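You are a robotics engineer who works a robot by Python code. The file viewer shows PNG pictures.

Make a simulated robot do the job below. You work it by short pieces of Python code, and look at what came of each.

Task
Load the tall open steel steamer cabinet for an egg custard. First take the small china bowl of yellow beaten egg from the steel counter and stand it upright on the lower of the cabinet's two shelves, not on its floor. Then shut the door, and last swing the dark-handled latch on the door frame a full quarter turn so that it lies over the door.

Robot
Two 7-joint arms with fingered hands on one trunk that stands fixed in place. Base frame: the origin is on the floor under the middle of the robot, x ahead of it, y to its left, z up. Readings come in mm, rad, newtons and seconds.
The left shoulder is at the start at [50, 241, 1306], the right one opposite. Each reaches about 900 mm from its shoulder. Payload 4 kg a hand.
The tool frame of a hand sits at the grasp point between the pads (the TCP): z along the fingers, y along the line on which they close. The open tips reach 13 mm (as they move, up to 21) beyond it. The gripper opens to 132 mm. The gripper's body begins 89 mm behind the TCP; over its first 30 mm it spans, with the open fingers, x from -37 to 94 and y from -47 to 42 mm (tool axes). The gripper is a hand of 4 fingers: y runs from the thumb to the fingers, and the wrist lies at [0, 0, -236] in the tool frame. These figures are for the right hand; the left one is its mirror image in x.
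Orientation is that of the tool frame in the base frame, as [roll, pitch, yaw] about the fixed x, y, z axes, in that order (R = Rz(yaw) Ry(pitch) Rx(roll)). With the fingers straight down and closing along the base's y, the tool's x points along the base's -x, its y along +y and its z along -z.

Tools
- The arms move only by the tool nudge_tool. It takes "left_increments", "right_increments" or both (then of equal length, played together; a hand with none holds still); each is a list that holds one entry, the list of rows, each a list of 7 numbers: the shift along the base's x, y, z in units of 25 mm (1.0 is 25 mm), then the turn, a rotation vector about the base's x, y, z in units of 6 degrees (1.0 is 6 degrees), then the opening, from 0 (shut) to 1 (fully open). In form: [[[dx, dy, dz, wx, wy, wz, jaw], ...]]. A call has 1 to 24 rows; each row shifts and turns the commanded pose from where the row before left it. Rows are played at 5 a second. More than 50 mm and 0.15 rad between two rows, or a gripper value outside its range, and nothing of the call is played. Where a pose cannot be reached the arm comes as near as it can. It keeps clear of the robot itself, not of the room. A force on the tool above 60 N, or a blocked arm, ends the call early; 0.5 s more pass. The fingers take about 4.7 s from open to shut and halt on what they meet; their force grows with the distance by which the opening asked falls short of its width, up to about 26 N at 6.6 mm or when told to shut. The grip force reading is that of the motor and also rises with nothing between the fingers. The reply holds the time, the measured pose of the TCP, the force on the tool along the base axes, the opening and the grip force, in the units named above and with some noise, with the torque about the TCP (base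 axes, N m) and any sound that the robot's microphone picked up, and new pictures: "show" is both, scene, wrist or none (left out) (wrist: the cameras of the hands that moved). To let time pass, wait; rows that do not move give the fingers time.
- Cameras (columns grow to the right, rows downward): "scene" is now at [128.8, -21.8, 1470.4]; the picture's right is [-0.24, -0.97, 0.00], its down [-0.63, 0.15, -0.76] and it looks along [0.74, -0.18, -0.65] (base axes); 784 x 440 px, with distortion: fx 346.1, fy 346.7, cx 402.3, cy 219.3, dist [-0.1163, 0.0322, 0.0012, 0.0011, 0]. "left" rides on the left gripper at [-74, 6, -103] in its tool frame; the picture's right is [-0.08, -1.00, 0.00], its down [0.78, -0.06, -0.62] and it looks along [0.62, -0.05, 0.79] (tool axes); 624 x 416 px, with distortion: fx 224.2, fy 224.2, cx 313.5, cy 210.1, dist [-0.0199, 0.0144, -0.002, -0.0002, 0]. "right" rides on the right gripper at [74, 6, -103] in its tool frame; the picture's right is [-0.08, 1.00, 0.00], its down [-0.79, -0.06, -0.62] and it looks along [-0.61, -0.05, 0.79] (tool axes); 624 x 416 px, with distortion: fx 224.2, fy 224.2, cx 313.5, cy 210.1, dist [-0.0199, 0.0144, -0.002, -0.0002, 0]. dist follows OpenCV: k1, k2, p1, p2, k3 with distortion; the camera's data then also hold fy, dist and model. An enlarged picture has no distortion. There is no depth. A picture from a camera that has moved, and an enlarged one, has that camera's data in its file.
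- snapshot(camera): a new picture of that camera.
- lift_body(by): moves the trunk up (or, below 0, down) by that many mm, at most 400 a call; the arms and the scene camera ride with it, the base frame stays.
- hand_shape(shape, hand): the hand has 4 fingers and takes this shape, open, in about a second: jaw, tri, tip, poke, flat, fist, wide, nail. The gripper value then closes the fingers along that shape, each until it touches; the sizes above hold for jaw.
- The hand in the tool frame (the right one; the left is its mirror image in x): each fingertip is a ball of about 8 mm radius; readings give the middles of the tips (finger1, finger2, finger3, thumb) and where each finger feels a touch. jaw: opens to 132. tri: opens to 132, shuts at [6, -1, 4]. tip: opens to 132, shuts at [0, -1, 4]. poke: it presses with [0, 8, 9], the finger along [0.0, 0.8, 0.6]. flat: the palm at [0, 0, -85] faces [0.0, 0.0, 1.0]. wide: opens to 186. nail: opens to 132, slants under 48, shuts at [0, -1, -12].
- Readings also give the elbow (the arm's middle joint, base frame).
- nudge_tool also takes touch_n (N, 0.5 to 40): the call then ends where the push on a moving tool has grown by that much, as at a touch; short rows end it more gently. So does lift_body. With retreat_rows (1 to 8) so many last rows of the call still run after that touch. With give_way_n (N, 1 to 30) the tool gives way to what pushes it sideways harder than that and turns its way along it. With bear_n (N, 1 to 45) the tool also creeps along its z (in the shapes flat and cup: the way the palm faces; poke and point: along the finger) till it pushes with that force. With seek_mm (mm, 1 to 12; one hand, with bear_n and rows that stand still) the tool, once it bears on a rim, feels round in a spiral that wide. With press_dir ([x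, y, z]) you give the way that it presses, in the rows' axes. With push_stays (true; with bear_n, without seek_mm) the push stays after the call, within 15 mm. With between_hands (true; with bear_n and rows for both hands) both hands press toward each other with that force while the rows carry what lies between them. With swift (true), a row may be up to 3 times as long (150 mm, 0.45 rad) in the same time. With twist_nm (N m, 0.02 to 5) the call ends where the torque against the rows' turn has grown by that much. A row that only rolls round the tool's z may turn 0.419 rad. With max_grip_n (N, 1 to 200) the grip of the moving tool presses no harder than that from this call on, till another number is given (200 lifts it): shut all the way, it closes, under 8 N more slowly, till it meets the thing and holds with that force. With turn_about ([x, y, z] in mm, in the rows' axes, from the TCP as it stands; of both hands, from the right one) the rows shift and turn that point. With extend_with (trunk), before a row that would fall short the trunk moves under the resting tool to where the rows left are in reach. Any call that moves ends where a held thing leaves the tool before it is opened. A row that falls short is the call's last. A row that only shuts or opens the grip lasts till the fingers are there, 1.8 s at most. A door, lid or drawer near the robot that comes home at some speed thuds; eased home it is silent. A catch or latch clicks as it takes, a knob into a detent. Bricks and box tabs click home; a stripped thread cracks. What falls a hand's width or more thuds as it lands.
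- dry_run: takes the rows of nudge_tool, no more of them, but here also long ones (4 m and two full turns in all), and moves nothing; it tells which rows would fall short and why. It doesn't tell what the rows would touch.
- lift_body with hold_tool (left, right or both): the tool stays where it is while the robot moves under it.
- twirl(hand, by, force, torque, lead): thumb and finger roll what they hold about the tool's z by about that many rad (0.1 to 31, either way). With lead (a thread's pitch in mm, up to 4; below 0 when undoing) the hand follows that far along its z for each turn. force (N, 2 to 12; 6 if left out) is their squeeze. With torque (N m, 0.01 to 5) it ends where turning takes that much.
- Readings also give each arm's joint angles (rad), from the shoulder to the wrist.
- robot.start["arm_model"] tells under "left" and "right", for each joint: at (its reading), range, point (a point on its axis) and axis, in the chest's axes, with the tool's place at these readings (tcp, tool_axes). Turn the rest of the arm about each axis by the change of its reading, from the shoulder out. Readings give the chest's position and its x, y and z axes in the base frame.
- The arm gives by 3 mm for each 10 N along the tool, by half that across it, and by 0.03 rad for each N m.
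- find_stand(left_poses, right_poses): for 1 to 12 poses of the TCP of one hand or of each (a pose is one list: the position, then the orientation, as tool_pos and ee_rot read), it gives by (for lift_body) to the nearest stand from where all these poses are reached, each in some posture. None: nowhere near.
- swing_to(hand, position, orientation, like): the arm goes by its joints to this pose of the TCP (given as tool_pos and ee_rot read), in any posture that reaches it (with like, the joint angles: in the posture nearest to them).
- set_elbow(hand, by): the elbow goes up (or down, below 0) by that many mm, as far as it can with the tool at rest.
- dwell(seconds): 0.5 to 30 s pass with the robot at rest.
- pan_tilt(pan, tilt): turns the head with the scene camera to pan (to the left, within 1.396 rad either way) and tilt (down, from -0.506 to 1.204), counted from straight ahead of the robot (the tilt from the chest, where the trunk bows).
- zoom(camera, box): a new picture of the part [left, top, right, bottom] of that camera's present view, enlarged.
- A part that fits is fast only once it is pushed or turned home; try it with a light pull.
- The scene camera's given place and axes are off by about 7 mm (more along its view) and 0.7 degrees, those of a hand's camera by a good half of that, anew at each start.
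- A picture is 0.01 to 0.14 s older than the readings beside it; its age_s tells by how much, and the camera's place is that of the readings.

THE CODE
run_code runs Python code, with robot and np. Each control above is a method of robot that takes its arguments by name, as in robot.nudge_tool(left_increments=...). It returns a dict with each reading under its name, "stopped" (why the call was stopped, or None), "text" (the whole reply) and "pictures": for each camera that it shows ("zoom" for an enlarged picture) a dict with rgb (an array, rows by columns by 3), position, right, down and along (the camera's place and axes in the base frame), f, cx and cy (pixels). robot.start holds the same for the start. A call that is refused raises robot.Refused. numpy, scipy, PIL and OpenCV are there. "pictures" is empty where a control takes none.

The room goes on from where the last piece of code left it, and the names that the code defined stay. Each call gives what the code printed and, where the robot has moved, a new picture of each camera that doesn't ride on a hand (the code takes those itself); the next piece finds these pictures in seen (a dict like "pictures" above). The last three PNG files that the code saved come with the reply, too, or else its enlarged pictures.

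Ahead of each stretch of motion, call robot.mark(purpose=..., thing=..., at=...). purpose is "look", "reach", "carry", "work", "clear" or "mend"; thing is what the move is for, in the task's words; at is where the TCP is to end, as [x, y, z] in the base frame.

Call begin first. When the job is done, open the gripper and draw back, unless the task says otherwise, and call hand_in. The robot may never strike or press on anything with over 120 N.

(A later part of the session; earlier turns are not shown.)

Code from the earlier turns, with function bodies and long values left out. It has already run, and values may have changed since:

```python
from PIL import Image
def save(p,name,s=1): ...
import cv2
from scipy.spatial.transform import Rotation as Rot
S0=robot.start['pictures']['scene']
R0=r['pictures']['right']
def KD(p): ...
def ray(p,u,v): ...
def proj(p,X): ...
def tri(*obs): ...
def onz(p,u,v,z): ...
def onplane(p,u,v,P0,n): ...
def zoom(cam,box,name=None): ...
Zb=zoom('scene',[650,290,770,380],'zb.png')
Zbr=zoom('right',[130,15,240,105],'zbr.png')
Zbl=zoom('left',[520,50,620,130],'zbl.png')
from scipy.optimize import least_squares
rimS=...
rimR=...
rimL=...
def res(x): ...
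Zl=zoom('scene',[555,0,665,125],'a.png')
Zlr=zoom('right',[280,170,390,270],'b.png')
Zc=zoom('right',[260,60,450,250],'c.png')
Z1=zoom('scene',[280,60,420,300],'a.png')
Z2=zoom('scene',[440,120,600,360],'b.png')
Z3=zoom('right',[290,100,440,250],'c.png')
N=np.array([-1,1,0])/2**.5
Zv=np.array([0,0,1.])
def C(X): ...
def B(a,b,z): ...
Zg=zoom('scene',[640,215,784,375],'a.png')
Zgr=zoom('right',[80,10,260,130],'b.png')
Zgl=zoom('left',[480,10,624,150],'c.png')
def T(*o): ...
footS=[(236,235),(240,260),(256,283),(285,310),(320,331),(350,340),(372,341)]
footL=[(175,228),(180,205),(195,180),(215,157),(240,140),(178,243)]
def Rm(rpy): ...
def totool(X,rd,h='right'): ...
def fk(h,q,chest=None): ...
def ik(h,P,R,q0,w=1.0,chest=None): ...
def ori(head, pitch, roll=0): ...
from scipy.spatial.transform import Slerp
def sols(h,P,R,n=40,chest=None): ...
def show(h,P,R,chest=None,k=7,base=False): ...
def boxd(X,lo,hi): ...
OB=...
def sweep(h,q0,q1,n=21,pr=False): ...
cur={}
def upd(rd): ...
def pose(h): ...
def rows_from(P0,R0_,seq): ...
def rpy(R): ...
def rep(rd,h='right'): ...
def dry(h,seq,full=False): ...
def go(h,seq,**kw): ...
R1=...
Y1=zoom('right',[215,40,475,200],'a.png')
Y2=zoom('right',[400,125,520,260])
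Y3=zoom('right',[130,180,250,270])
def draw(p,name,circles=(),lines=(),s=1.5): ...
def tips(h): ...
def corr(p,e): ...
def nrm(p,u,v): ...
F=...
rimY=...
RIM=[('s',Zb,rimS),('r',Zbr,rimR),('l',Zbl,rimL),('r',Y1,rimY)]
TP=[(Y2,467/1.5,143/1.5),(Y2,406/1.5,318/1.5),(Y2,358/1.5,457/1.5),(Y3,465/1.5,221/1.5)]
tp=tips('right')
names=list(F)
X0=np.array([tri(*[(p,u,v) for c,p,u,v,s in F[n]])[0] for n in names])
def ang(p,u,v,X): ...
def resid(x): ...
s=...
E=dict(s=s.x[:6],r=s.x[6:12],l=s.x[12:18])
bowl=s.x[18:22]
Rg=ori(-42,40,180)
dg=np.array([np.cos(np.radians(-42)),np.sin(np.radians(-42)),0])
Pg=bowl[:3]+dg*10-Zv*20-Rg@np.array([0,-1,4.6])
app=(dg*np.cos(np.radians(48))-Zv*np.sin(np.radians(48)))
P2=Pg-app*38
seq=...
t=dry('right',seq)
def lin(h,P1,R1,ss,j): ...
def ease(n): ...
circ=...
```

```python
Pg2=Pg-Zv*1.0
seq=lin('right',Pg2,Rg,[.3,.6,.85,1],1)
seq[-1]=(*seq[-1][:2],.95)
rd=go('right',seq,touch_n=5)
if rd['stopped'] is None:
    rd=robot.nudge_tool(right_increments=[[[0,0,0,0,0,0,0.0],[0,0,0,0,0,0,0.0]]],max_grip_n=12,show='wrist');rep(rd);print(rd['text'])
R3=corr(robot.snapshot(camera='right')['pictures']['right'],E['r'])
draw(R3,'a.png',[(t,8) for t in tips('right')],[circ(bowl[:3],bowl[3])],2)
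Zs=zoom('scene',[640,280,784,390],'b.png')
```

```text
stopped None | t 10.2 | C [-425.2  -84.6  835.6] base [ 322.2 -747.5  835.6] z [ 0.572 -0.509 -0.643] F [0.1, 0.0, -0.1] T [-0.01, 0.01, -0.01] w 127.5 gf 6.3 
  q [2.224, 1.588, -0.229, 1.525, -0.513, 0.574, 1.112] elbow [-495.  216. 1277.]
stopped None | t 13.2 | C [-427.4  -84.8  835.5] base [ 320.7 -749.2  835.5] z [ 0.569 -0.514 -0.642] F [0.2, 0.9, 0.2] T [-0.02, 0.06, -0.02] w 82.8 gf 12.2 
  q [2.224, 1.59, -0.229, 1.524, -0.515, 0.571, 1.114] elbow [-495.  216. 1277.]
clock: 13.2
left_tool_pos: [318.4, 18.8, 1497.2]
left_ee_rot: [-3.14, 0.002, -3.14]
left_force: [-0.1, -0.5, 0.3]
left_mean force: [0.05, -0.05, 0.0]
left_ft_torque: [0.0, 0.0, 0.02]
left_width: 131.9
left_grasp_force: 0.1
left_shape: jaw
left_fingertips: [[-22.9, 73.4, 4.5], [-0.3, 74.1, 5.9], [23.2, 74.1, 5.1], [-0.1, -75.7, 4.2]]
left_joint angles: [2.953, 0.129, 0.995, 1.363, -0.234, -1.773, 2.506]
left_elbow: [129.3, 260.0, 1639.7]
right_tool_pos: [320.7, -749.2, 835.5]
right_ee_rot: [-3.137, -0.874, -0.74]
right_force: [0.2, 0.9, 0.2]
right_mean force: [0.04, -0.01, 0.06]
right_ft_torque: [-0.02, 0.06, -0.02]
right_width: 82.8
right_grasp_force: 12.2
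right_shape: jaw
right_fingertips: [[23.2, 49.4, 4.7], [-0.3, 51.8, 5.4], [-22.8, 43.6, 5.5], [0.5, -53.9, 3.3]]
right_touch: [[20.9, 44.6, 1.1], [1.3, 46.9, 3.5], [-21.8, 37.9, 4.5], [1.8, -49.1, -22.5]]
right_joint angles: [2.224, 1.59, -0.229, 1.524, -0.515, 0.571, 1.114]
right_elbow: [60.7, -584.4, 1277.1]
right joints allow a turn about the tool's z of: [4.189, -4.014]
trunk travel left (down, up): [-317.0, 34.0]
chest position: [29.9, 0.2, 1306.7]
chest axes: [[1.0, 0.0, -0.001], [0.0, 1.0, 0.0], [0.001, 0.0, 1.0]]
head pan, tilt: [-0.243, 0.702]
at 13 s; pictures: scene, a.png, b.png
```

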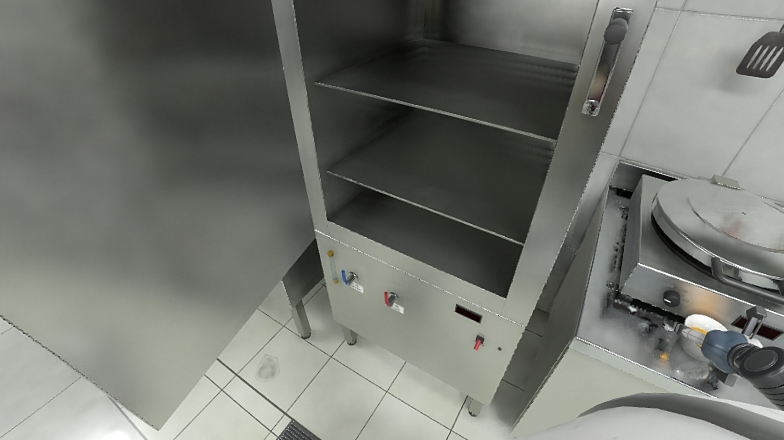

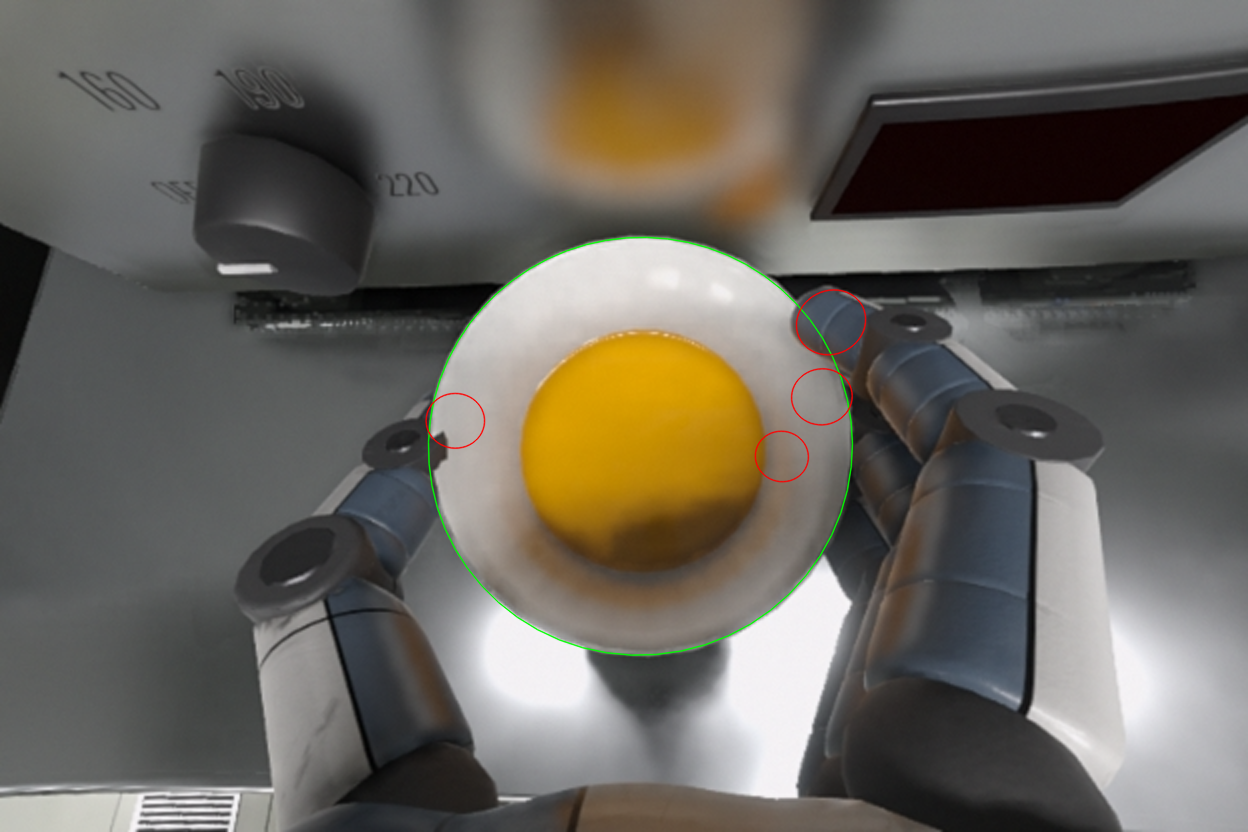

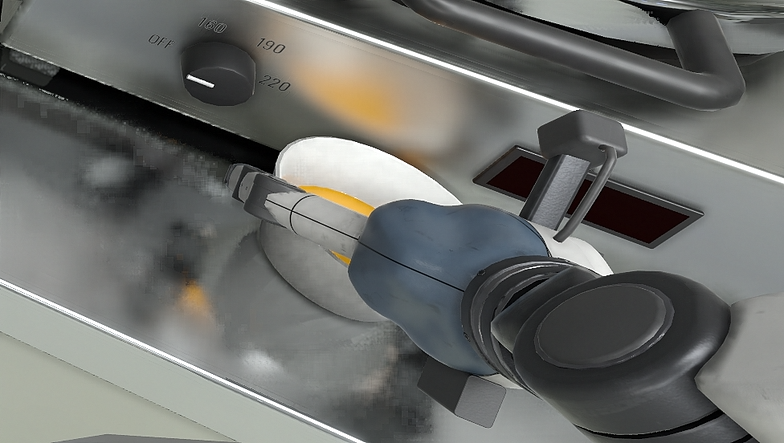

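```python
from scipy.interpolate import CubicSpline,PchipInterpolator
def path(P0,W,n,prof=None):
    W=np.array([P0,*W],float);d=np.r_[0,np.cumsum(np.linalg.norm(np.diff(W,axis=0),axis=1))]
    sp=PchipInterpolator(d,C(W));D=sp(np.linspace(0,d[-1],400));D=np.array([B(*x) for x in D])
    L=np.r_[0,np.cumsum(np.linalg.norm(np.diff(D,axis=0),axis=1))]
    if prof is None:
        k=np.arange(n)+.5;v=np.minimum(1,np.minimum(k,n-k)/min(4,n/2));v=np.sin(v*np.pi/2)**1.5;prof=np.cumsum(v)/v.sum()
    return np.array([np.interp(prof*L[-1],L,D[:,i]) for i in range(3)]).T,prof
Pgr,Rgr=pose('right');bowl_t=(bowl[:3]-Pgr)@Rgr;print(bowl_t)
Pplace=B(170,-135,983)
robot.mark(purpose='carry',thing='small china bowl of beaten egg',at=[float(x) for x in Pplace.round()])
W,_=path(Pgr,[B(-427,-81,850),B(-420,-55,872),B(-400,-25,880)],8)
rd=go('right',[(P,Rgr,0) for P in W],show='wrist');print(cur.get('right_touch'),cur['right_fingertips'])
def held(name='a.png'):
    P,R=pose('right');p=corr(robot.snapshot(camera='right')['pictures']['right'],E['r'])
    draw(p,name,[],[circ(P+R@bowl_t,bowl[3])],2);return p
R4=held()
```

```text
[  8.507  -1.302 -14.144]
stopped None | t 15.2 | C [-397.3  -24.   880.5] base [ 299.1 -684.9  880.5] z [ 0.573 -0.511 -0.641] F [-0.7, 0.9, -2.1] T [-0.03, -0.02, 0.02] w 82.1 gf 11.8 
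  q [2.272, 1.237, -0.592, 1.878, -0.468, 0.916, 1.428] elbow [-429.  168. 1349.]
[[20.9, 44.1, 1.9], [1.2, 46.6, 3.7], [-20.8, 38.1, 4.3], [1.6, -49.2, -22.5]] [[23.2, 49.4, 4.7], [-0.3, 51.8, 5.4], [-22.8, 43.6, 5.5], [0.5, -53.9, 3.3]]
at 15 s; pictures: scene, a.png
```

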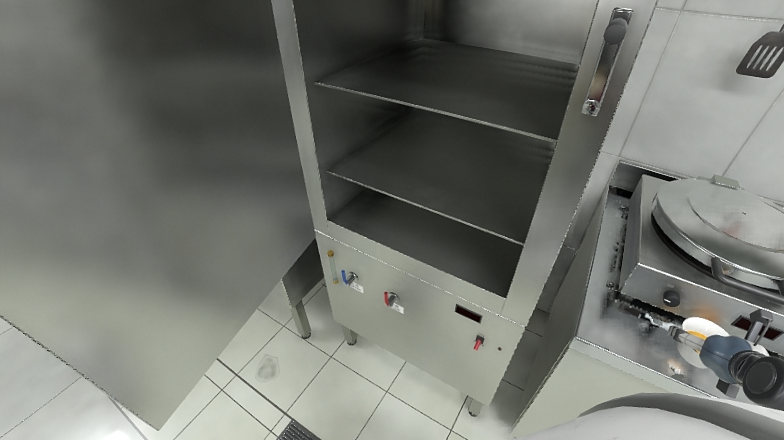

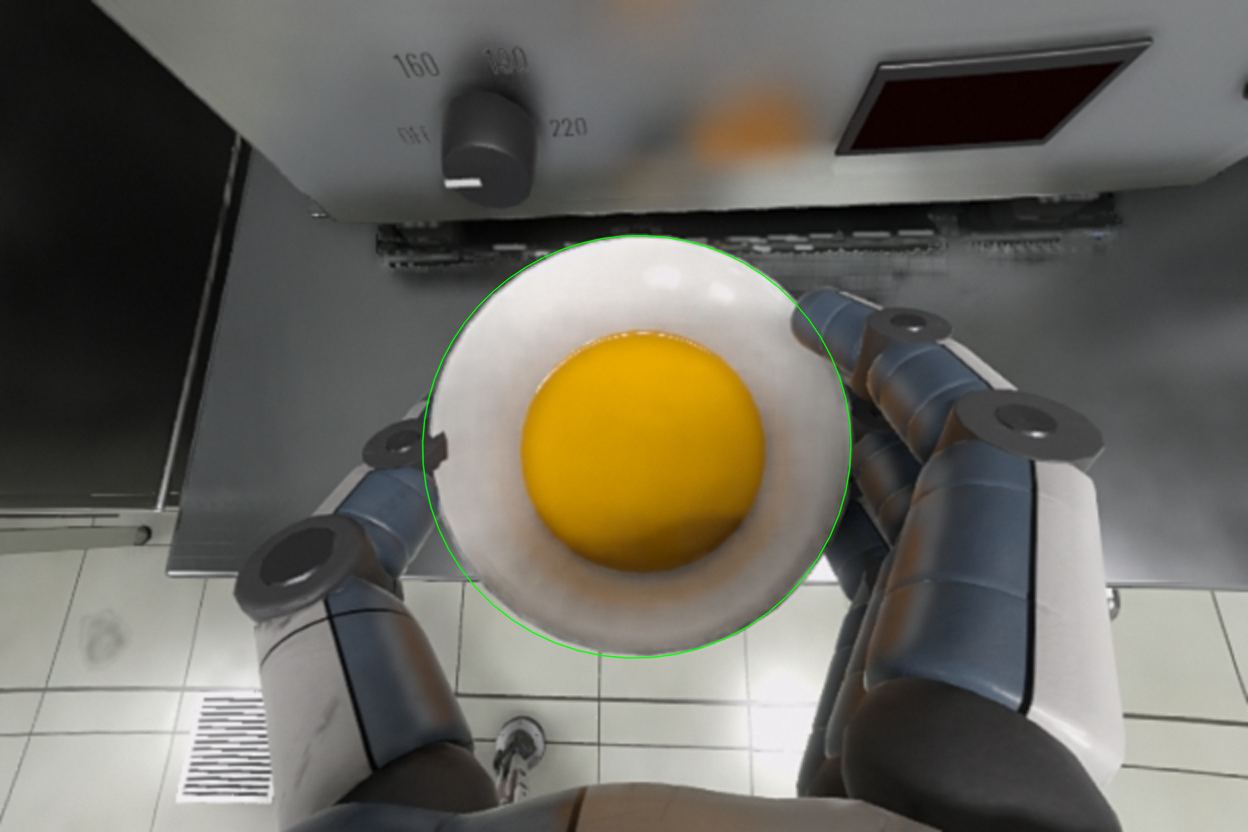

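```python
def armd(J,k='latch'):
    A=C(np.r_[np.linspace(J[1],J[3],15),np.linspace(J[3],J[5],15)]);return boxd(A,*OB[k])
OB['latch']=([-53,0,1288],[-27,114,1420])
def sim(h,Ws,Rs,q=None):
    q=np.array(cur[h+'_joint angles']) if q is None else q
    for P,R in zip(Ws,Rs):
        q,e=ik(h,P,R,q);J=fk(h,q)[2];print(C(P).round(),q.round(2),round(e,1),'el',C(J[3]).round(),'latch',round(armd(J)),'cab',round(armd(J,'cab')))
    return q
P,R=pose('right')
for Wp in ([B(-280,45,880),B(-150,105,890),B(-20,120,930),B(100,110,985),B(170,70,1005)],[B(-280,50,875),B(-150,130,875),B(0,170,910),B(150,150,980),B(215,80,1005)]):
    W,_=path(P,Wp,24);sim('right',W[1::2],[Rgr]*12);print(dry('right',[(w,Rgr,0) for w in W]))
```

```text
[-384.  -16.  880.] [ 2.26  1.24 -0.56  1.92 -0.43  0.95  1.38] 0.0 el [-428.  169. 1348.] latch 353 cab 363
[-339.   12.  880.] [ 2.2   1.26 -0.41  2.04 -0.32  1.06  1.22] 0.0 el [-428.  167. 1339.] latch 353 cab 339
[-284.   43.  880.] [ 2.32  1.56 -0.26  2.15 -0.22  1.14  0.75] 0.0 el [-491.  212. 1281.] latch 364 cab 316
[-230.   72.  882.] [ 2.62  1.85 -0.38  2.23 -0.2   1.28  0.4 ] 0.0 el [-510.  255. 1201.] latch 345 cab 305
[-174.   99.  887.] [ 2.83  2.06 -0.49  2.27 -0.22  1.44  0.19] 0.0 el [-488.  276. 1132.] latch 326 cab 302
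[-114.  111.  897.] [ 2.97  2.32 -0.49  2.25 -0.29  1.56 -0.06] 0.0 el [-442.  307. 1061.] latch 307 cab 297
[-56. 118. 916.] [ 2.97  2.57 -0.39  2.26 -0.39  1.55 -0.3 ] 21.4 el [-401.  357. 1012.] latch 297 cab 304
[  2. 120. 939.] [ 2.97  2.57 -0.4   2.3  -0.4   1.49 -0.31] 68.6 el [-401.  357. 1012.] latch 295 cab 312
[ 57. 116. 966.] [ 2.97  2.57 -0.39  2.32 -0.39  1.42 -0.33] 116.0 el [-401.  357. 1012.] latch 289 cab 313
[114. 106. 990.] [ 2.97  2.57 -0.37  2.33 -0.37  1.33 -0.34] 164.7 el [-402.  357. 1012.] latch 284 cab 310
[ 158.   79. 1002.] [ 2.97  2.57 -0.32  2.3  -0.34  1.22 -0.36] 205.1 el [-402.  356. 1013.] latch 276 cab 295
[ 170.   70. 1005.] [ 2.97  2.57 -0.31  2.29 -0.33  1.19 -0.37] 216.6 el [-402.  355. 1013.] latch 274 cab 290
every row is in reach
[-382.  -15.  879.] [ 2.26  1.24 -0.55  1.92 -0.42  0.95  1.37] 0.0 el [-429.  169. 1347.] latch 354 cab 362
[-331.   18.  876.] [ 2.16  1.28 -0.36  2.05 -0.3   1.08  1.18] 0.0 el [-432.  169. 1331.] latch 355 cab 336
[-271.   55.  875.] [ 2.46  1.68 -0.35  2.17 -0.23  1.18  0.63] 0.0 el [-505.  230. 1253.] latch 367 cab 317
[-213.   95.  875.] [ 2.7   1.94 -0.47  2.25 -0.25  1.35  0.34] 0.0 el [-506.  267. 1171.] latch 351 cab 316
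[-152.  129.  875.] [ 2.89  2.18 -0.59  2.27 -0.32  1.52  0.15] 0.0 el [-471.  293. 1097.] latch 344 cab 323
[-86. 153. 884.] [ 2.97  2.49 -0.56  2.24 -0.44  1.62 -0.12] 0.0 el [-414.  346. 1023.] latch 338 cab 335
[-21. 169. 903.] [ 2.97  2.57 -0.56  2.28 -0.49  1.58 -0.19] 43.4 el [-401.  362. 1010.] latch 339 cab 351
[ 45. 168. 928.] [ 2.97  2.57 -0.55  2.31 -0.48  1.49 -0.21] 97.4 el [-401.  362. 1010.] latch 331 cab 351
[107. 160. 960.] [ 2.97  2.57 -0.51  2.34 -0.46  1.4  -0.25] 150.6 el [-401.  361. 1011.] latch 319 cab 345
[168. 140. 987.] [ 2.97  2.57 -0.46  2.33 -0.42  1.28 -0.29] 203.7 el [-401.  359. 1011.] latch 306 cab 332
[ 206.   95. 1002.] [ 2.97  2.57 -0.37  2.3  -0.37  1.17 -0.33] 240.4 el [-401.  357. 1012.] latch 288 cab 305
[ 215.   80. 1005.] [ 2.97  2.57 -0.35  2.28 -0.35  1.13 -0.34] 250.4 el [-402.  356. 1013.] latch 283 cab 297
every row is in reach
at 15 s; pictures: scene
```

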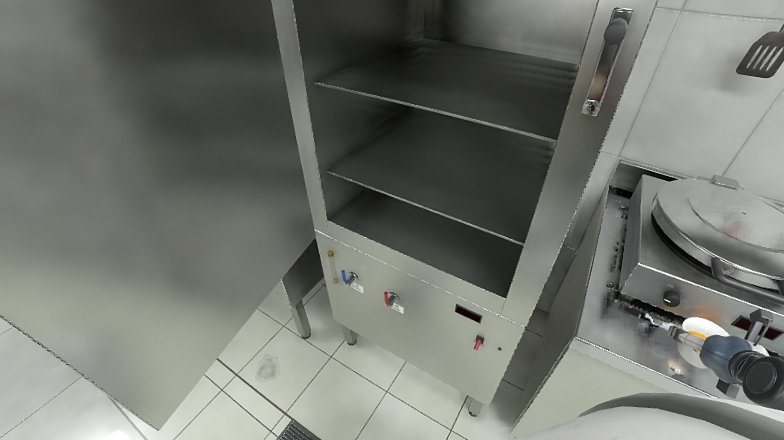

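```python
J=fk('right',cur['right_joint angles'])[2];L1=np.linalg.norm(J[3]-J[1]);L2=np.linalg.norm(J[5]-J[3]);print(L1,L2,C(J[1]))
def elbows(h,P,R):
    S=fk(h,cur[h+'_joint angles'])[2][1];Wr=P-236*R[:,2];d=np.linalg.norm(Wr-S);e=(Wr-S)/d
    x=(L1**2-L2**2+d*d)/(2*d);r_=np.sqrt(max(L1**2-x*x,0));e1=Zv-e*(e@Zv);e1/=np.linalg.norm(e1);e2=np.cross(e,e1)
    return [(np.degrees(t),S,S+x*e+r_*(np.cos(t)*e1+np.sin(t)*e2),Wr) for t in np.radians(np.arange(-180,180,10))]
def worst(h,P,R):
    o=[(armd([0,S,0,El,0,Wr]),t,C(El).round()) for t,S,El,Wr in elbows(h,P,R)];return min(o,key=lambda x:x[0])
for Wp in ([B(-280,45,880),B(-150,105,890),B(-20,120,930),B(100,110,985),B(170,70,1005)],[B(-280,45,878),B(-150,115,880),B(0,150,915),B(150,140,980),B(215,70,1005)]):
    W,_=path(P,Wp,24)
    for w in list(W[3::2])+[W[-1]-N*d_ for d_ in (50,100,150,200)]: print(C(w).round(),worst('right',w,Rgr))
```

```text
344.5213398330109 318.23569881888716 [-259.508  466.125 1306.6  ]
[-339.   12.  880.] (np.float64(87.51692174901298), np.float64(-59.99999999999999), array([-119.,  157., 1249.]))
[-284.   43.  880.] (np.float64(68.57673644241099), np.float64(-50.0), array([ -89.,  169., 1269.]))
[-230.   72.  882.] (np.float64(64.00454876239954), np.float64(-29.999999999999996), array([ -90.,  166., 1300.]))
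[-174.   99.  887.] (np.float64(63.976178071501565), np.float64(-10.0), array([ -85.,  169., 1321.]))
[-114.  111.  897.] (np.float64(65.45581363894009), np.float64(10.0), array([ -90.,  168., 1340.]))
[-56. 118. 916.] (np.float64(70.30272760820378), np.float64(20.0), array([ -75.,  181., 1363.]))
[  2. 120. 939.] (np.float64(72.62519799941937), np.float64(29.999999999999996), array([ -77.,  182., 1378.]))
[ 57. 116. 966.] (np.float64(71.67368854062202), np.float64(40.0), array([ -87.,  177., 1380.]))
[114. 106. 990.] (np.float64(66.7315437782526), np.float64(59.99999999999999), array([-114.,  155., 1331.]))
[ 158.   79. 1002.] (np.float64(60.825009424462635), np.float64(70.0), array([-114.,  154., 1298.]))
[ 170.   70. 1005.] (np.float64(59.4940724968999), np.float64(70.0), array([-108.,  157., 1298.]))
[ 170.   20. 1005.] (np.float64(52.51546141484061), np.float64(59.99999999999999), array([-106.,  158., 1325.]))
[ 170.  -30. 1005.] (np.float64(39.74651392735772), np.float64(59.99999999999999), array([-114.,  154., 1317.]))
[ 170.  -80. 1005.] (np.float64(31.419053968328356), np.float64(59.99999999999999), array([-115.,  153., 1306.]))
[ 170. -130. 1005.] (np.float64(27.930446291477185), np.float64(50.0), array([ -95.,  163., 1309.]))
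[-331.   16.  879.] (np.float64(84.78987576526988), np.float64(-59.99999999999999), array([-111.,  161., 1248.]))
[-271.   50.  878.] (np.float64(70.30967986968642), np.float64(-40.0), array([-109.,  157., 1287.]))
[-212.   86.  879.] (np.float64(66.9393107551936), np.float64(-20.0), array([-102.,  160., 1305.]))
[-149.  115.  880.] (np.float64(63.81102296520721), np.float64(0.0), array([ -83.,  170., 1314.]))
[-84. 136. 890.] (np.float64(64.90027997874998), np.float64(20.0), array([ -78.,  174., 1326.]))
[-19. 149. 909.] (np.float64(65.3233669588233), np.float64(40.0), array([ -95.,  164., 1324.]))
[ 46. 149. 932.] (np.float64(64.66979117636265), np.float64(50.0), array([ -92.,  165., 1324.]))
[109. 145. 962.] (np.float64(63.99238021305159), np.float64(59.99999999999999), array([ -90.,  166., 1313.]))
[170. 130. 988.] (np.float64(64.21932277916885), np.float64(70.0), array([ -82.,  171., 1290.]))
[ 206.   85. 1002.] (np.float64(65.33365090937343), np.float64(70.0), array([ -75.,  175., 1292.]))
[ 215.   70. 1005.] (np.float64(65.97998213879907), np.float64(70.0), array([ -73.,  177., 1291.]))
[ 215.   20. 1005.] (np.float64(60.68843080911026), np.float64(70.0), array([ -83.,  171., 1287.]))
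[ 215.  -30. 1005.] (np.float64(57.83872512089047), np.float64(70.0), array([ -87.,  169., 1280.]))
[ 215.  -80. 1005.] (np.float64(54.81519045174232), np.float64(59.99999999999999), array([ -73.,  177., 1291.]))
[ 215. -130. 1005.] (np.float64(65.88741436563616), np.float64(50.0), array([ -50.,  194., 1280.]))
at 15 s; pictures: none, as the robot has not moved
```

```python
t_=np.linspace(0,2*np.pi,13)
LP=np.array([[-40+14*np.cos(t),b,1401+14*np.sin(t)] for t in t_ for b in (70,90,114)]+[[a,63,z] for a in(-53,-27) for z in np.linspace(1288,1420,8)])
def armd(J,k='latch'):
    A=C(np.r_[np.linspace(J[1],J[3],25),np.linspace(J[3],J[5],25)])
    return np.linalg.norm(A[:,None]-LP[None],axis=2).min() if k=='latch' else boxd(A,*OB[k])
for Wp in ([B(-280,45,878),B(-150,110,880),B(0,135,915),B(140,125,980),B(200,70,1005)],):
    W,_=path(P,Wp,24)
    for w in list(W[3::2])+[W[-1]-N*d_ for d_ in (50,100,150,200)]:
        d_,t,e=worst('right',w,Rgr);print(C(w).round(),round(d_),round(t),e)
    print(dry('right',[(w,Rgr,0) for w in list(W[2:-1])+[W[-1]-N*100,W[-1]-N*205,W[-1]-N*205-Zv*28]]))
    print(np.linalg.norm(np.diff(np.r_[[P],W],axis=0),axis=1).round())
```

```text
[-334.   15.  879.] 121 -60 [-114.  159. 1248.]
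[-276.   47.  878.] 110 -40 [-115.  154. 1288.]
[-218.   80.  878.] 109 -20 [-113.  154. 1307.]
[-158.  108.  880.] 102 0 [-100.  161. 1315.]
[-94. 123. 888.] 94 10 [ -58.  188. 1332.]
[-30. 134. 905.] 84 30 [ -80.  174. 1340.]
[ 32. 134. 927.] 81 40 [ -79.  176. 1346.]
[ 92. 131. 956.] 83 50 [ -82.  173. 1342.]
[151. 121. 985.] 84 50 [ -60.  190. 1355.]
[ 190.   83. 1001.] 87 50 [ -55.  193. 1354.]
[ 200.   70. 1005.] 88 50 [ -53.  194. 1353.]
[ 200.   20. 1005.] 85 50 [ -66.  184. 1344.]
[ 200.  -30. 1005.] 86 40 [ -57.  191. 1352.]
[ 200.  -80. 1005.] 93 40 [ -60.  187. 1333.]
[ 200. -130. 1005.] 93 60 [ -75.  176. 1278.]
every row is in reach
[ 3. 14. 25. 32. 33. 33. 33. 33. 33. 33. 33. 33. 33. 33. 33. 33. 33. 33. 33. 33. 32. 25. 14.  3.]
at 15 s; pictures: scene
```

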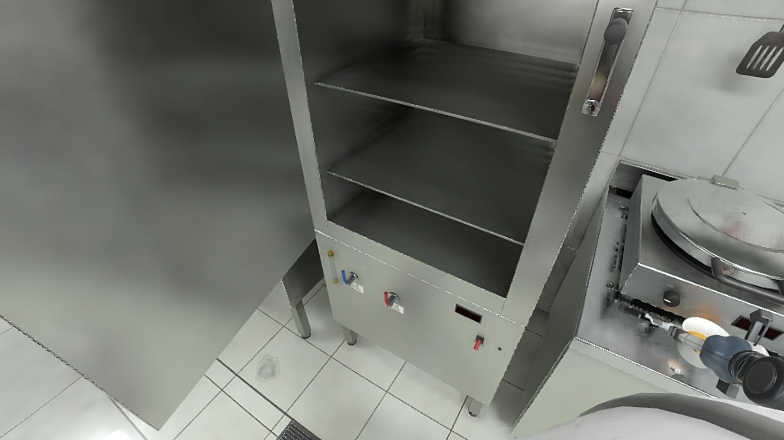

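```python
Pplace=B(200,-135,983)
robot.mark(purpose='carry',thing='small china bowl of beaten egg',at=[float(x) for x in Pplace.round()])
W,_=path(P,[B(-280,45,878),B(-150,110,880),B(0,135,915),B(140,120,980),B(200,55,1008)],24)
seq=[(w,Rgr,0) for w in W];t=dry('right',seq);print(t)
if t.startswith('every'):
    rd=go('right',seq);print(cur.get('right_touch'))
    R5=held()
```

```text
every row is in reach
stopped None | t 20.2 | C [ 201.3   54.2 1006.4] base [ 667.  -206.3 1006.4] z [ 0.569 -0.514 -0.642] F [0.7, -0.6, -2.0] T [-0.01, 0.05, -0.01] w 82.1 gf 12.0 
  q [1.635, 0.312, 1.025, 1.485, 0.855, 1.44, 0.574] elbow [ -79.  170. 1312.]
[[20.7, 45.0, 2.3], [0.4, 46.9, 3.5], [-20.9, 37.9, 4.9], [1.8, -48.8, -21.8]]
at 20 s; pictures: scene, a.png
```

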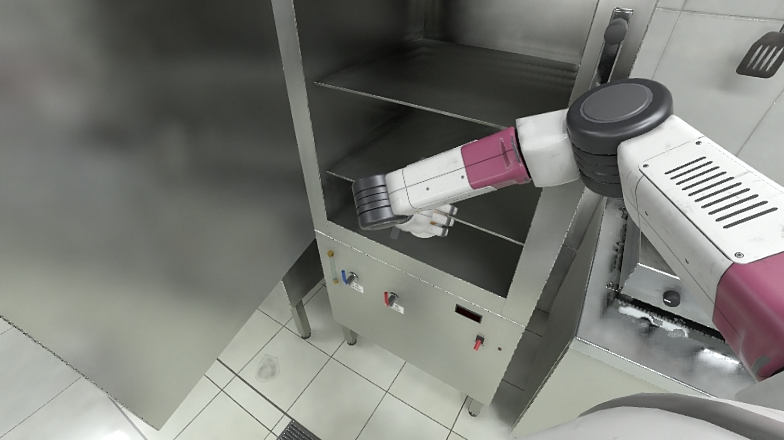

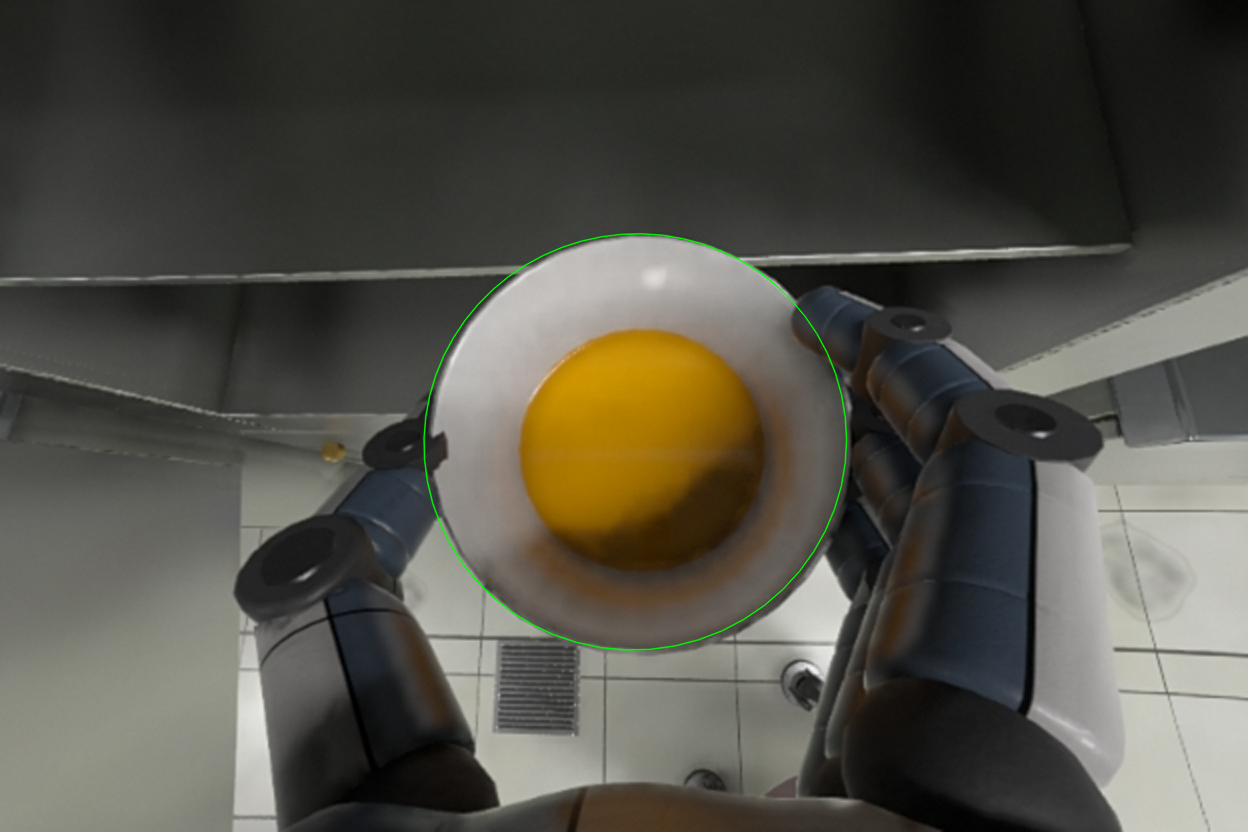

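```python
Z1c=corr(Z1,E['s'])
for (u1,v1),(u2,v2) in (((710,339),(1100/2,245/2)),((530,273),(100/2,278/2))):
    q=least_squares(lambda x:[C(onz(Z1c,u1,v1,x[0]))[1]-x[1],C(onz(R5,u2,v2,x[0]))[1]-x[1]],[950,-29]);print('shelf z,b',q.x);zs=q.x[0]
if 942<zs<956:
    P,R=pose('right');W,_=path(P,[B(200,-30,1005),B(200,-110,1001),B(200,-140,993)],11)
    seq=[(w,Rgr,0) for w in W];t=dry('right',seq+[(W[-1]-Zv*20,Rgr,0)]);print(t)
    if t.startswith('every'):
        rd=go('right',seq)
        if rd['stopped'] is None:
            rd=robot.nudge_tool(right_increments=[[[0,0,-1.5/25,0,0,0,0]]*12],touch_n=2.5);rep(rd);print(cur.get('right_touch'))
        R6=held();Zs=zoom('scene',[390,110,570,240],'b.png')
```

```text
shelf z,b [956.506 -23.422]
shelf z,b [955.369 -23.869]
every row is in reach
stopped None | t 22.8 | C [ 199.1 -140.9  992.3] base [ 803.4 -345.8  992.3] z [ 0.571 -0.512 -0.642] F [0.1, 0.1, -1.6] T [0.01, 0.0, -0.03] w 82.1 gf 11.5 
  q [1.492, 0.274, 1.031, 0.721, 0.969, 0.963, 0.072] elbow [ -69.  180. 1265.]
stopped stopped in row 8 (right hand): the force on the tool changed by as much as was asked; the commanded pose now lies on the row's line, as far along as the tool got | t 24.9 | C [ 198.2 -139.7  985.2] base [ 801.9 -345.6  985.2] z [ 0.571 -0.512 -0.642] F [0.3, 0.1, -0.5] T [-0.02, 0.04, 0.03] w 82.1 gf 11.6 
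  q [1.477, 0.267, 1.026, 0.709, 0.963, 0.955, 0.079] elbow [ -71.  183. 1259.]
[[20.7, 44.9, 1.6], [0.8, 47.0, 3.6], [-21.3, 38.2, 5.3], [1.5, -48.9, -22.2]]
at 25 s; pictures: scene, a.png, b.png
```

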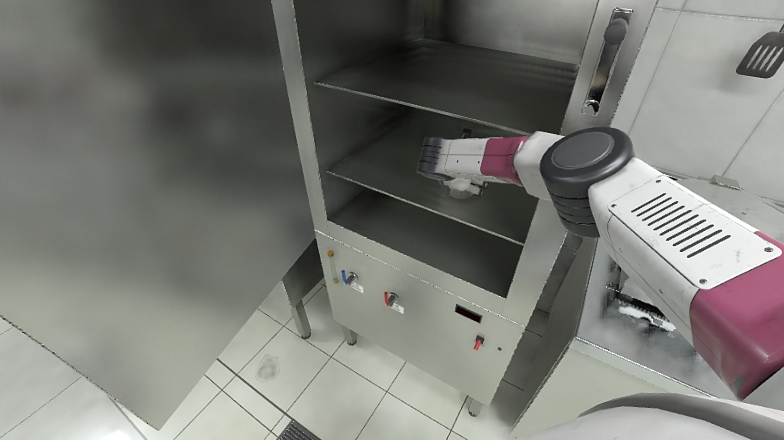

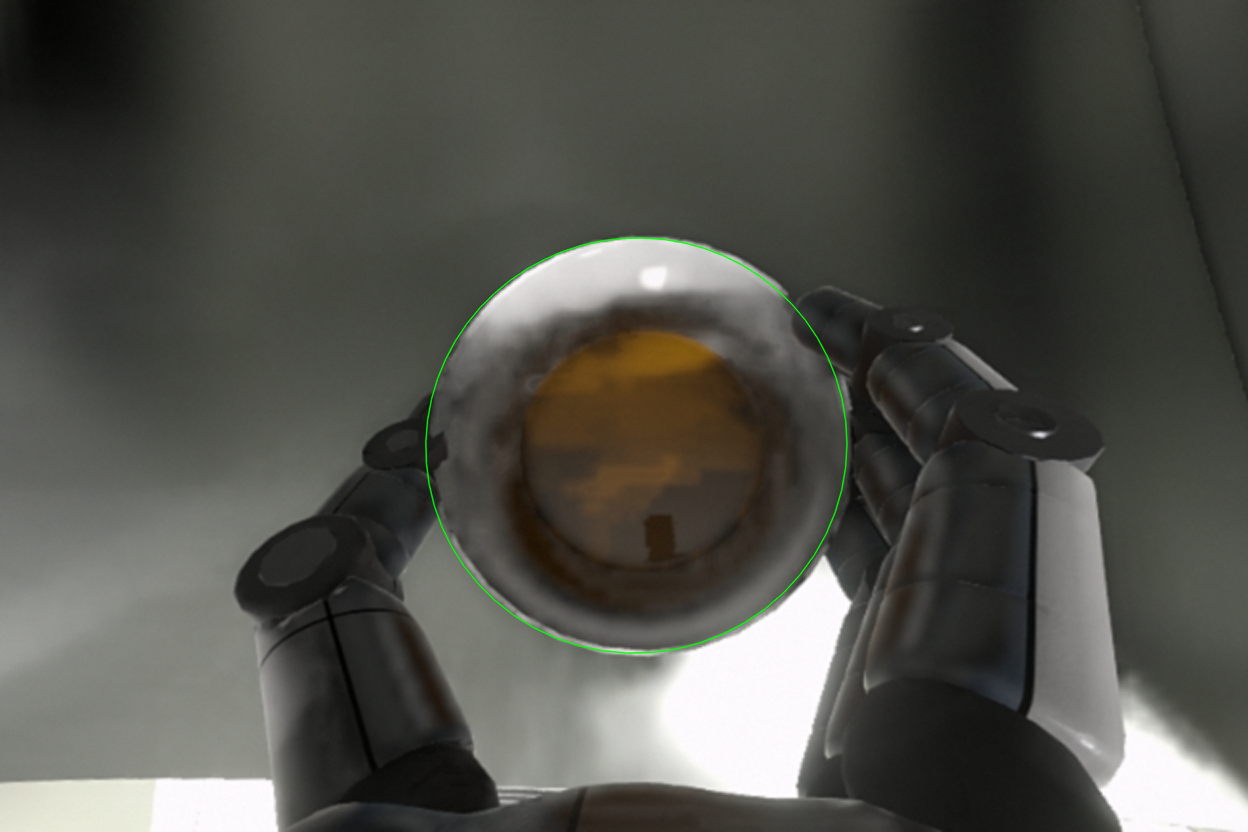

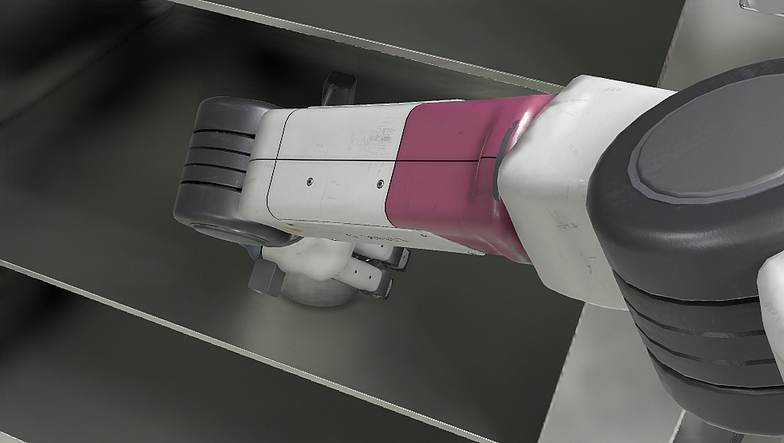

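```python
P,R=pose('right');bowl_end=P+R@bowl_t;print(C(bowl_end))
Pout=B(170,70,1010)
robot.mark(purpose='clear',thing='small china bowl of beaten egg',at=[float(x) for x in Pout.round()])
rd=robot.nudge_tool(right_increments=[[[0,0,0,0,0,0,1.0]]]);rep(rd);print(rd.get('right_touch'))
if rd['right_width']>122:
    P,R=pose('right');W,_=path(P,[B(197,-110,1003),B(194,-50,1015),B(188,20,1015),Pout],10)
    rd=go('right',[(w,Rgr,1) for w in W])
    Zs=corr(zoom('scene',[390,110,570,240]),E['s']);draw(Zs,'b.png',[],[circ(bowl_end,bowl[3])])
    R7=corr(robot.snapshot(camera='right')['pictures']['right'],E['r']);draw(R7,'a.png',[],[circ(bowl_end,bowl[3])],2)
```

```text
[ 199.189 -134.205 1000.803]
stopped None | t 26.2 | C [ 198.3 -139.7  985.1] base [ 802.  -345.6  985.1] z [ 0.572 -0.51  -0.643] F [-0.2, 0.3, 0.1] T [0.01, 0.0, 0.02] w 131.1 gf 0.0 
  q [1.477, 0.269, 1.026, 0.709, 0.963, 0.953, 0.08] elbow [ -71.  183. 1259.]
None
stopped None | t 28.7 | C [ 170.4   70.4 1009.9] base [ 633.7 -216.7 1009.9] z [ 0.567 -0.517 -0.642] F [-0.5, 0.4, 0.1] T [-0.01, 0.01, -0.03] w 131.6 gf 0.2 
  q [1.681, 0.368, 0.99, 1.646, 0.855, 1.491, 0.663] elbow [ -97.  161. 1325.]
at 29 s; pictures: scene, b.png, a.png
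```

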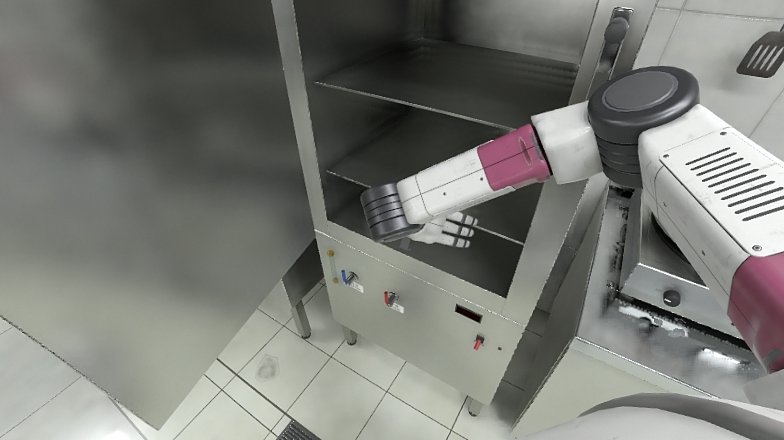

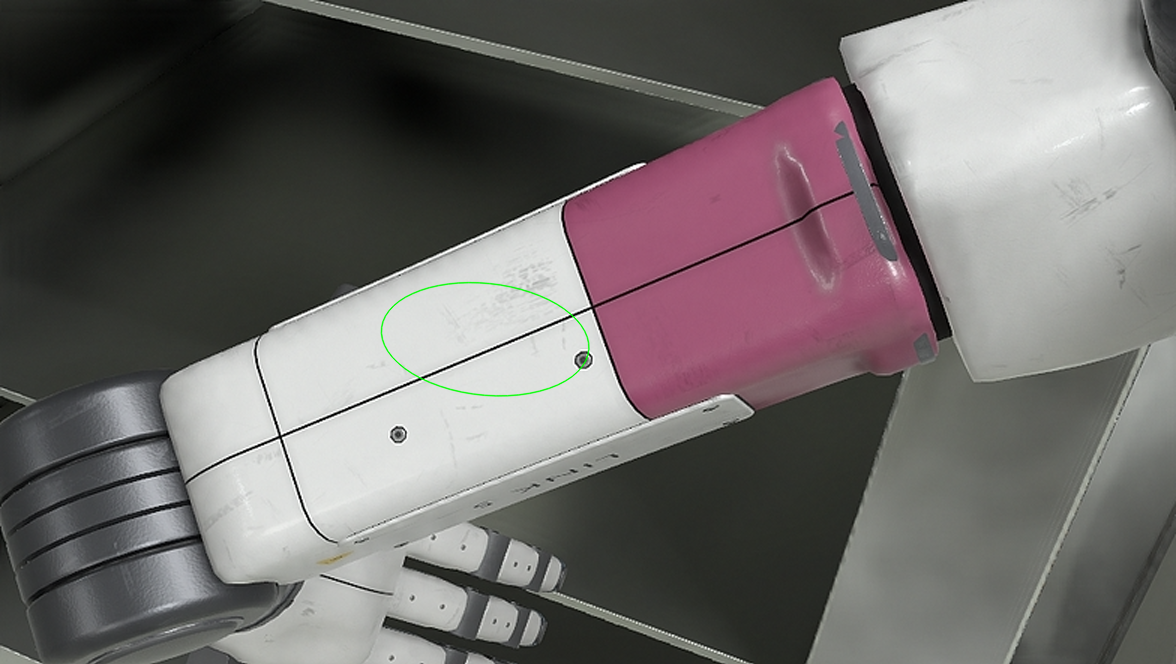

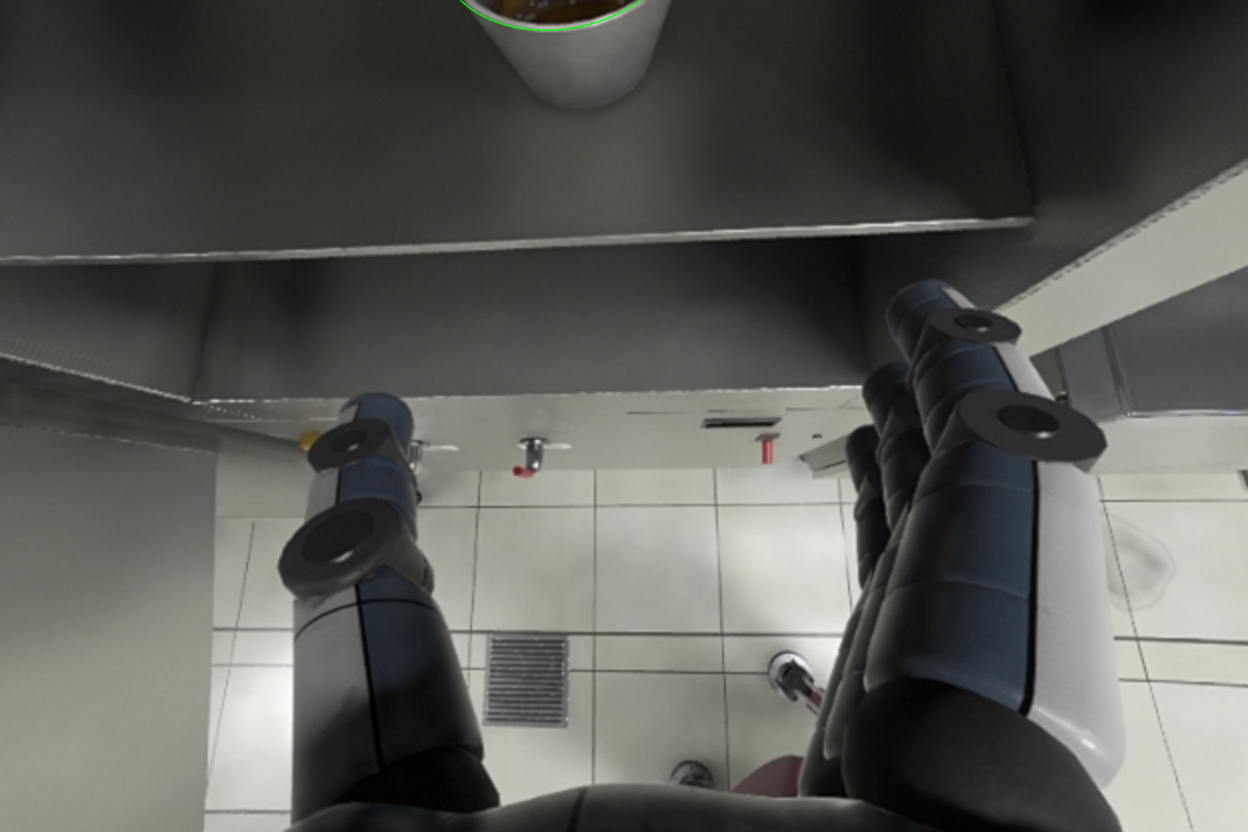

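```python
robot.mark(purpose='look',thing='cabinet door',at=[float(x) for x in pose('left')[0].round()])
rd=upd(robot.pan_tilt(pan=0.5,tilt=0.45));S1=corr(rd['pictures']['scene'],E['s']);save(S1,'a.png',2);print({k:v for k,v in S1.items() if k!='rgb'})
```

```text
{'position': array([ 125.2  ,   49.306, 1496.263]), 'right': array([ 0.477, -0.879,  0.007]), 'down': array([-0.383, -0.215, -0.898]), 'along': array([ 0.791,  0.426, -0.44 ]), 'f': 346.1, 'cx': 402.3, 'cy': 219.3, 'fy': 346.7, 'dist': array([-0.116,  0.032,  0.001,  0.001,  0.   ]), 'model': 'radial', 'age_s': 0.029}
at 30 s; pictures: scene, a.png
```

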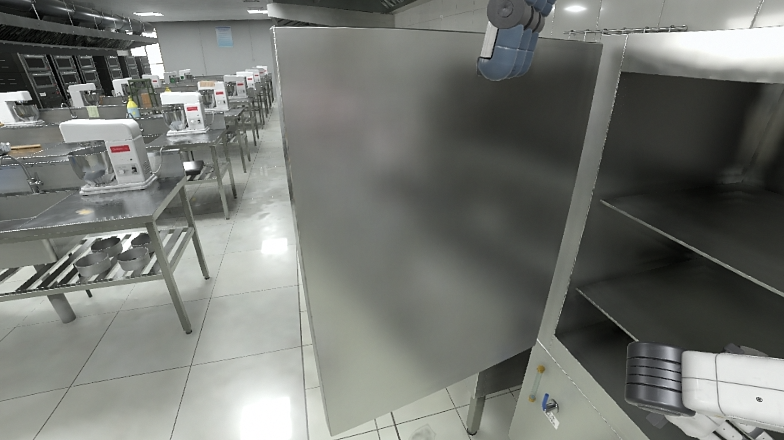

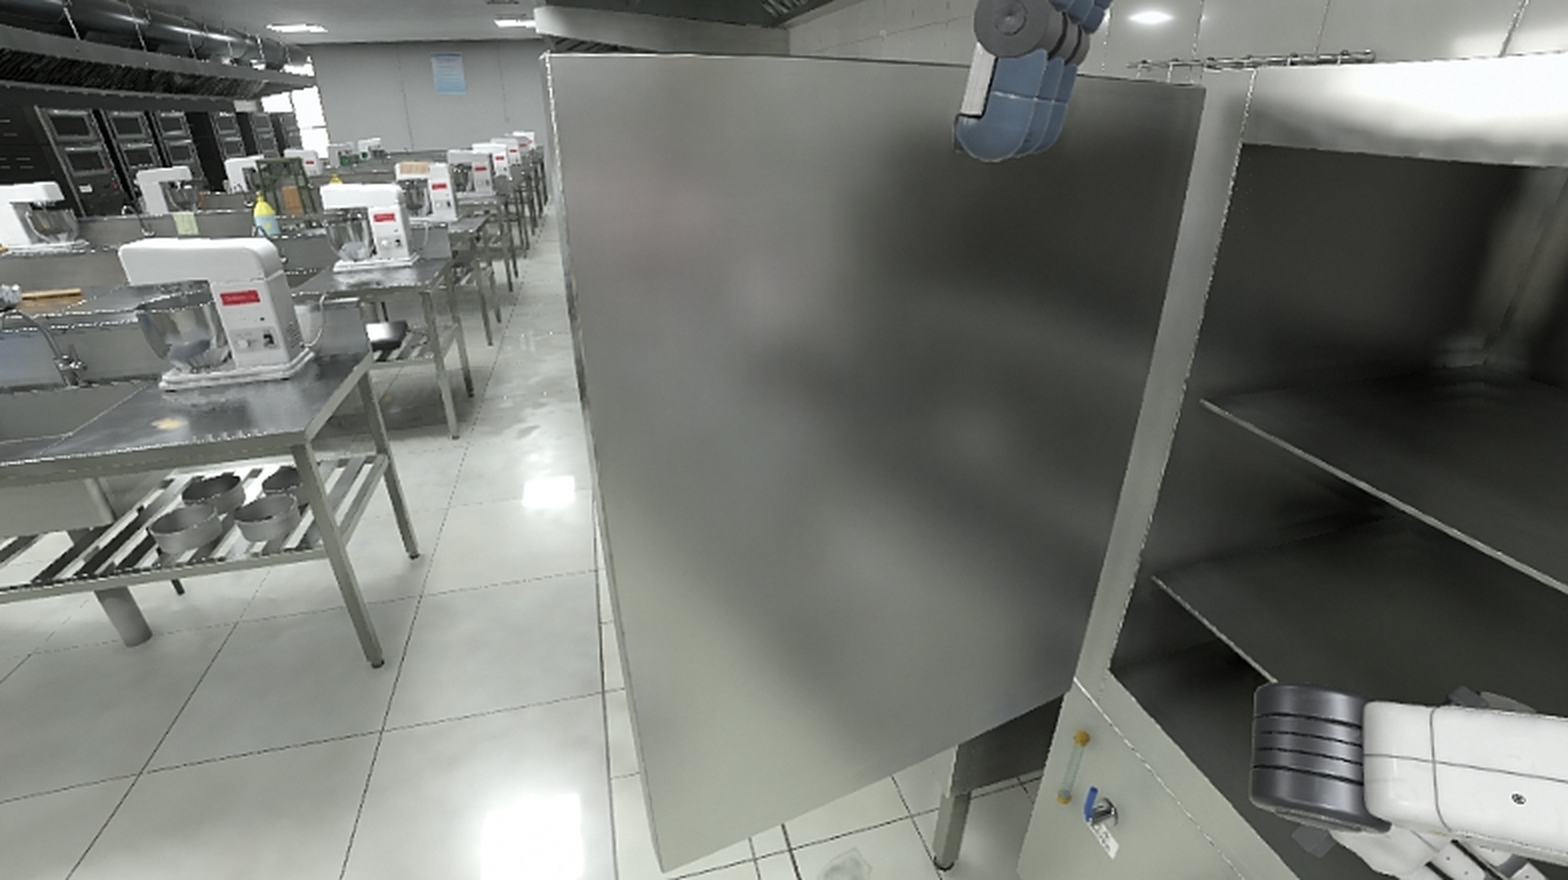

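```python
D1=corr(zoom('scene',[235,10,325,70],'a.png'),E['s']);D2=corr(zoom('scene',[285,385,375,440],'b.png'),E['s']);D3=corr(zoom('scene',[200,100,380,300],'c.png'),E['s'])
S0c=corr(S0,E['s']);R0c=corr(R0,E['r'])
X,e=tri((S0c,317/2,860/2),(R0c,831/1.5,106/1.5),(S1,664/2,872/2));print(C(X),e);zb=X[2]
for p,u,v in ((S1,664/2,872/2),(S1,1066/2,692/2),(S0c,317/2,860/2),(S0c,631/2,477/2),(R5,240/2,465/2),(R5,236/2,800/2),(R7,217/2,452/2),(R7,210/2,800/2)):
    print(C(onz(p,u,v,zb)),C(onz(p,u,v,730)))
```

```text
[473.064 637.2   740.763] [1.5, 0.7, 1.6]
[471.441 636.446 740.763] [478.173 636.708 730.   ]
[575.109  46.863 740.763] [583.318  38.725 730.   ]
[474.125 638.426 740.763] [481.777 639.475 730.   ]
[573.016  47.77  740.763] [582.121  40.141 730.   ]
[580.038  39.212 740.763] [590.689  38.028 730.   ]
[530.32  305.11  740.763] [539.593 311.293 730.   ]
[578.668  38.335 740.763] [590.002  36.701 730.   ]
[525.967 320.206 740.763] [535.859 326.288 730.   ]
at 30 s; pictures: a.png, b.png, c.png
```

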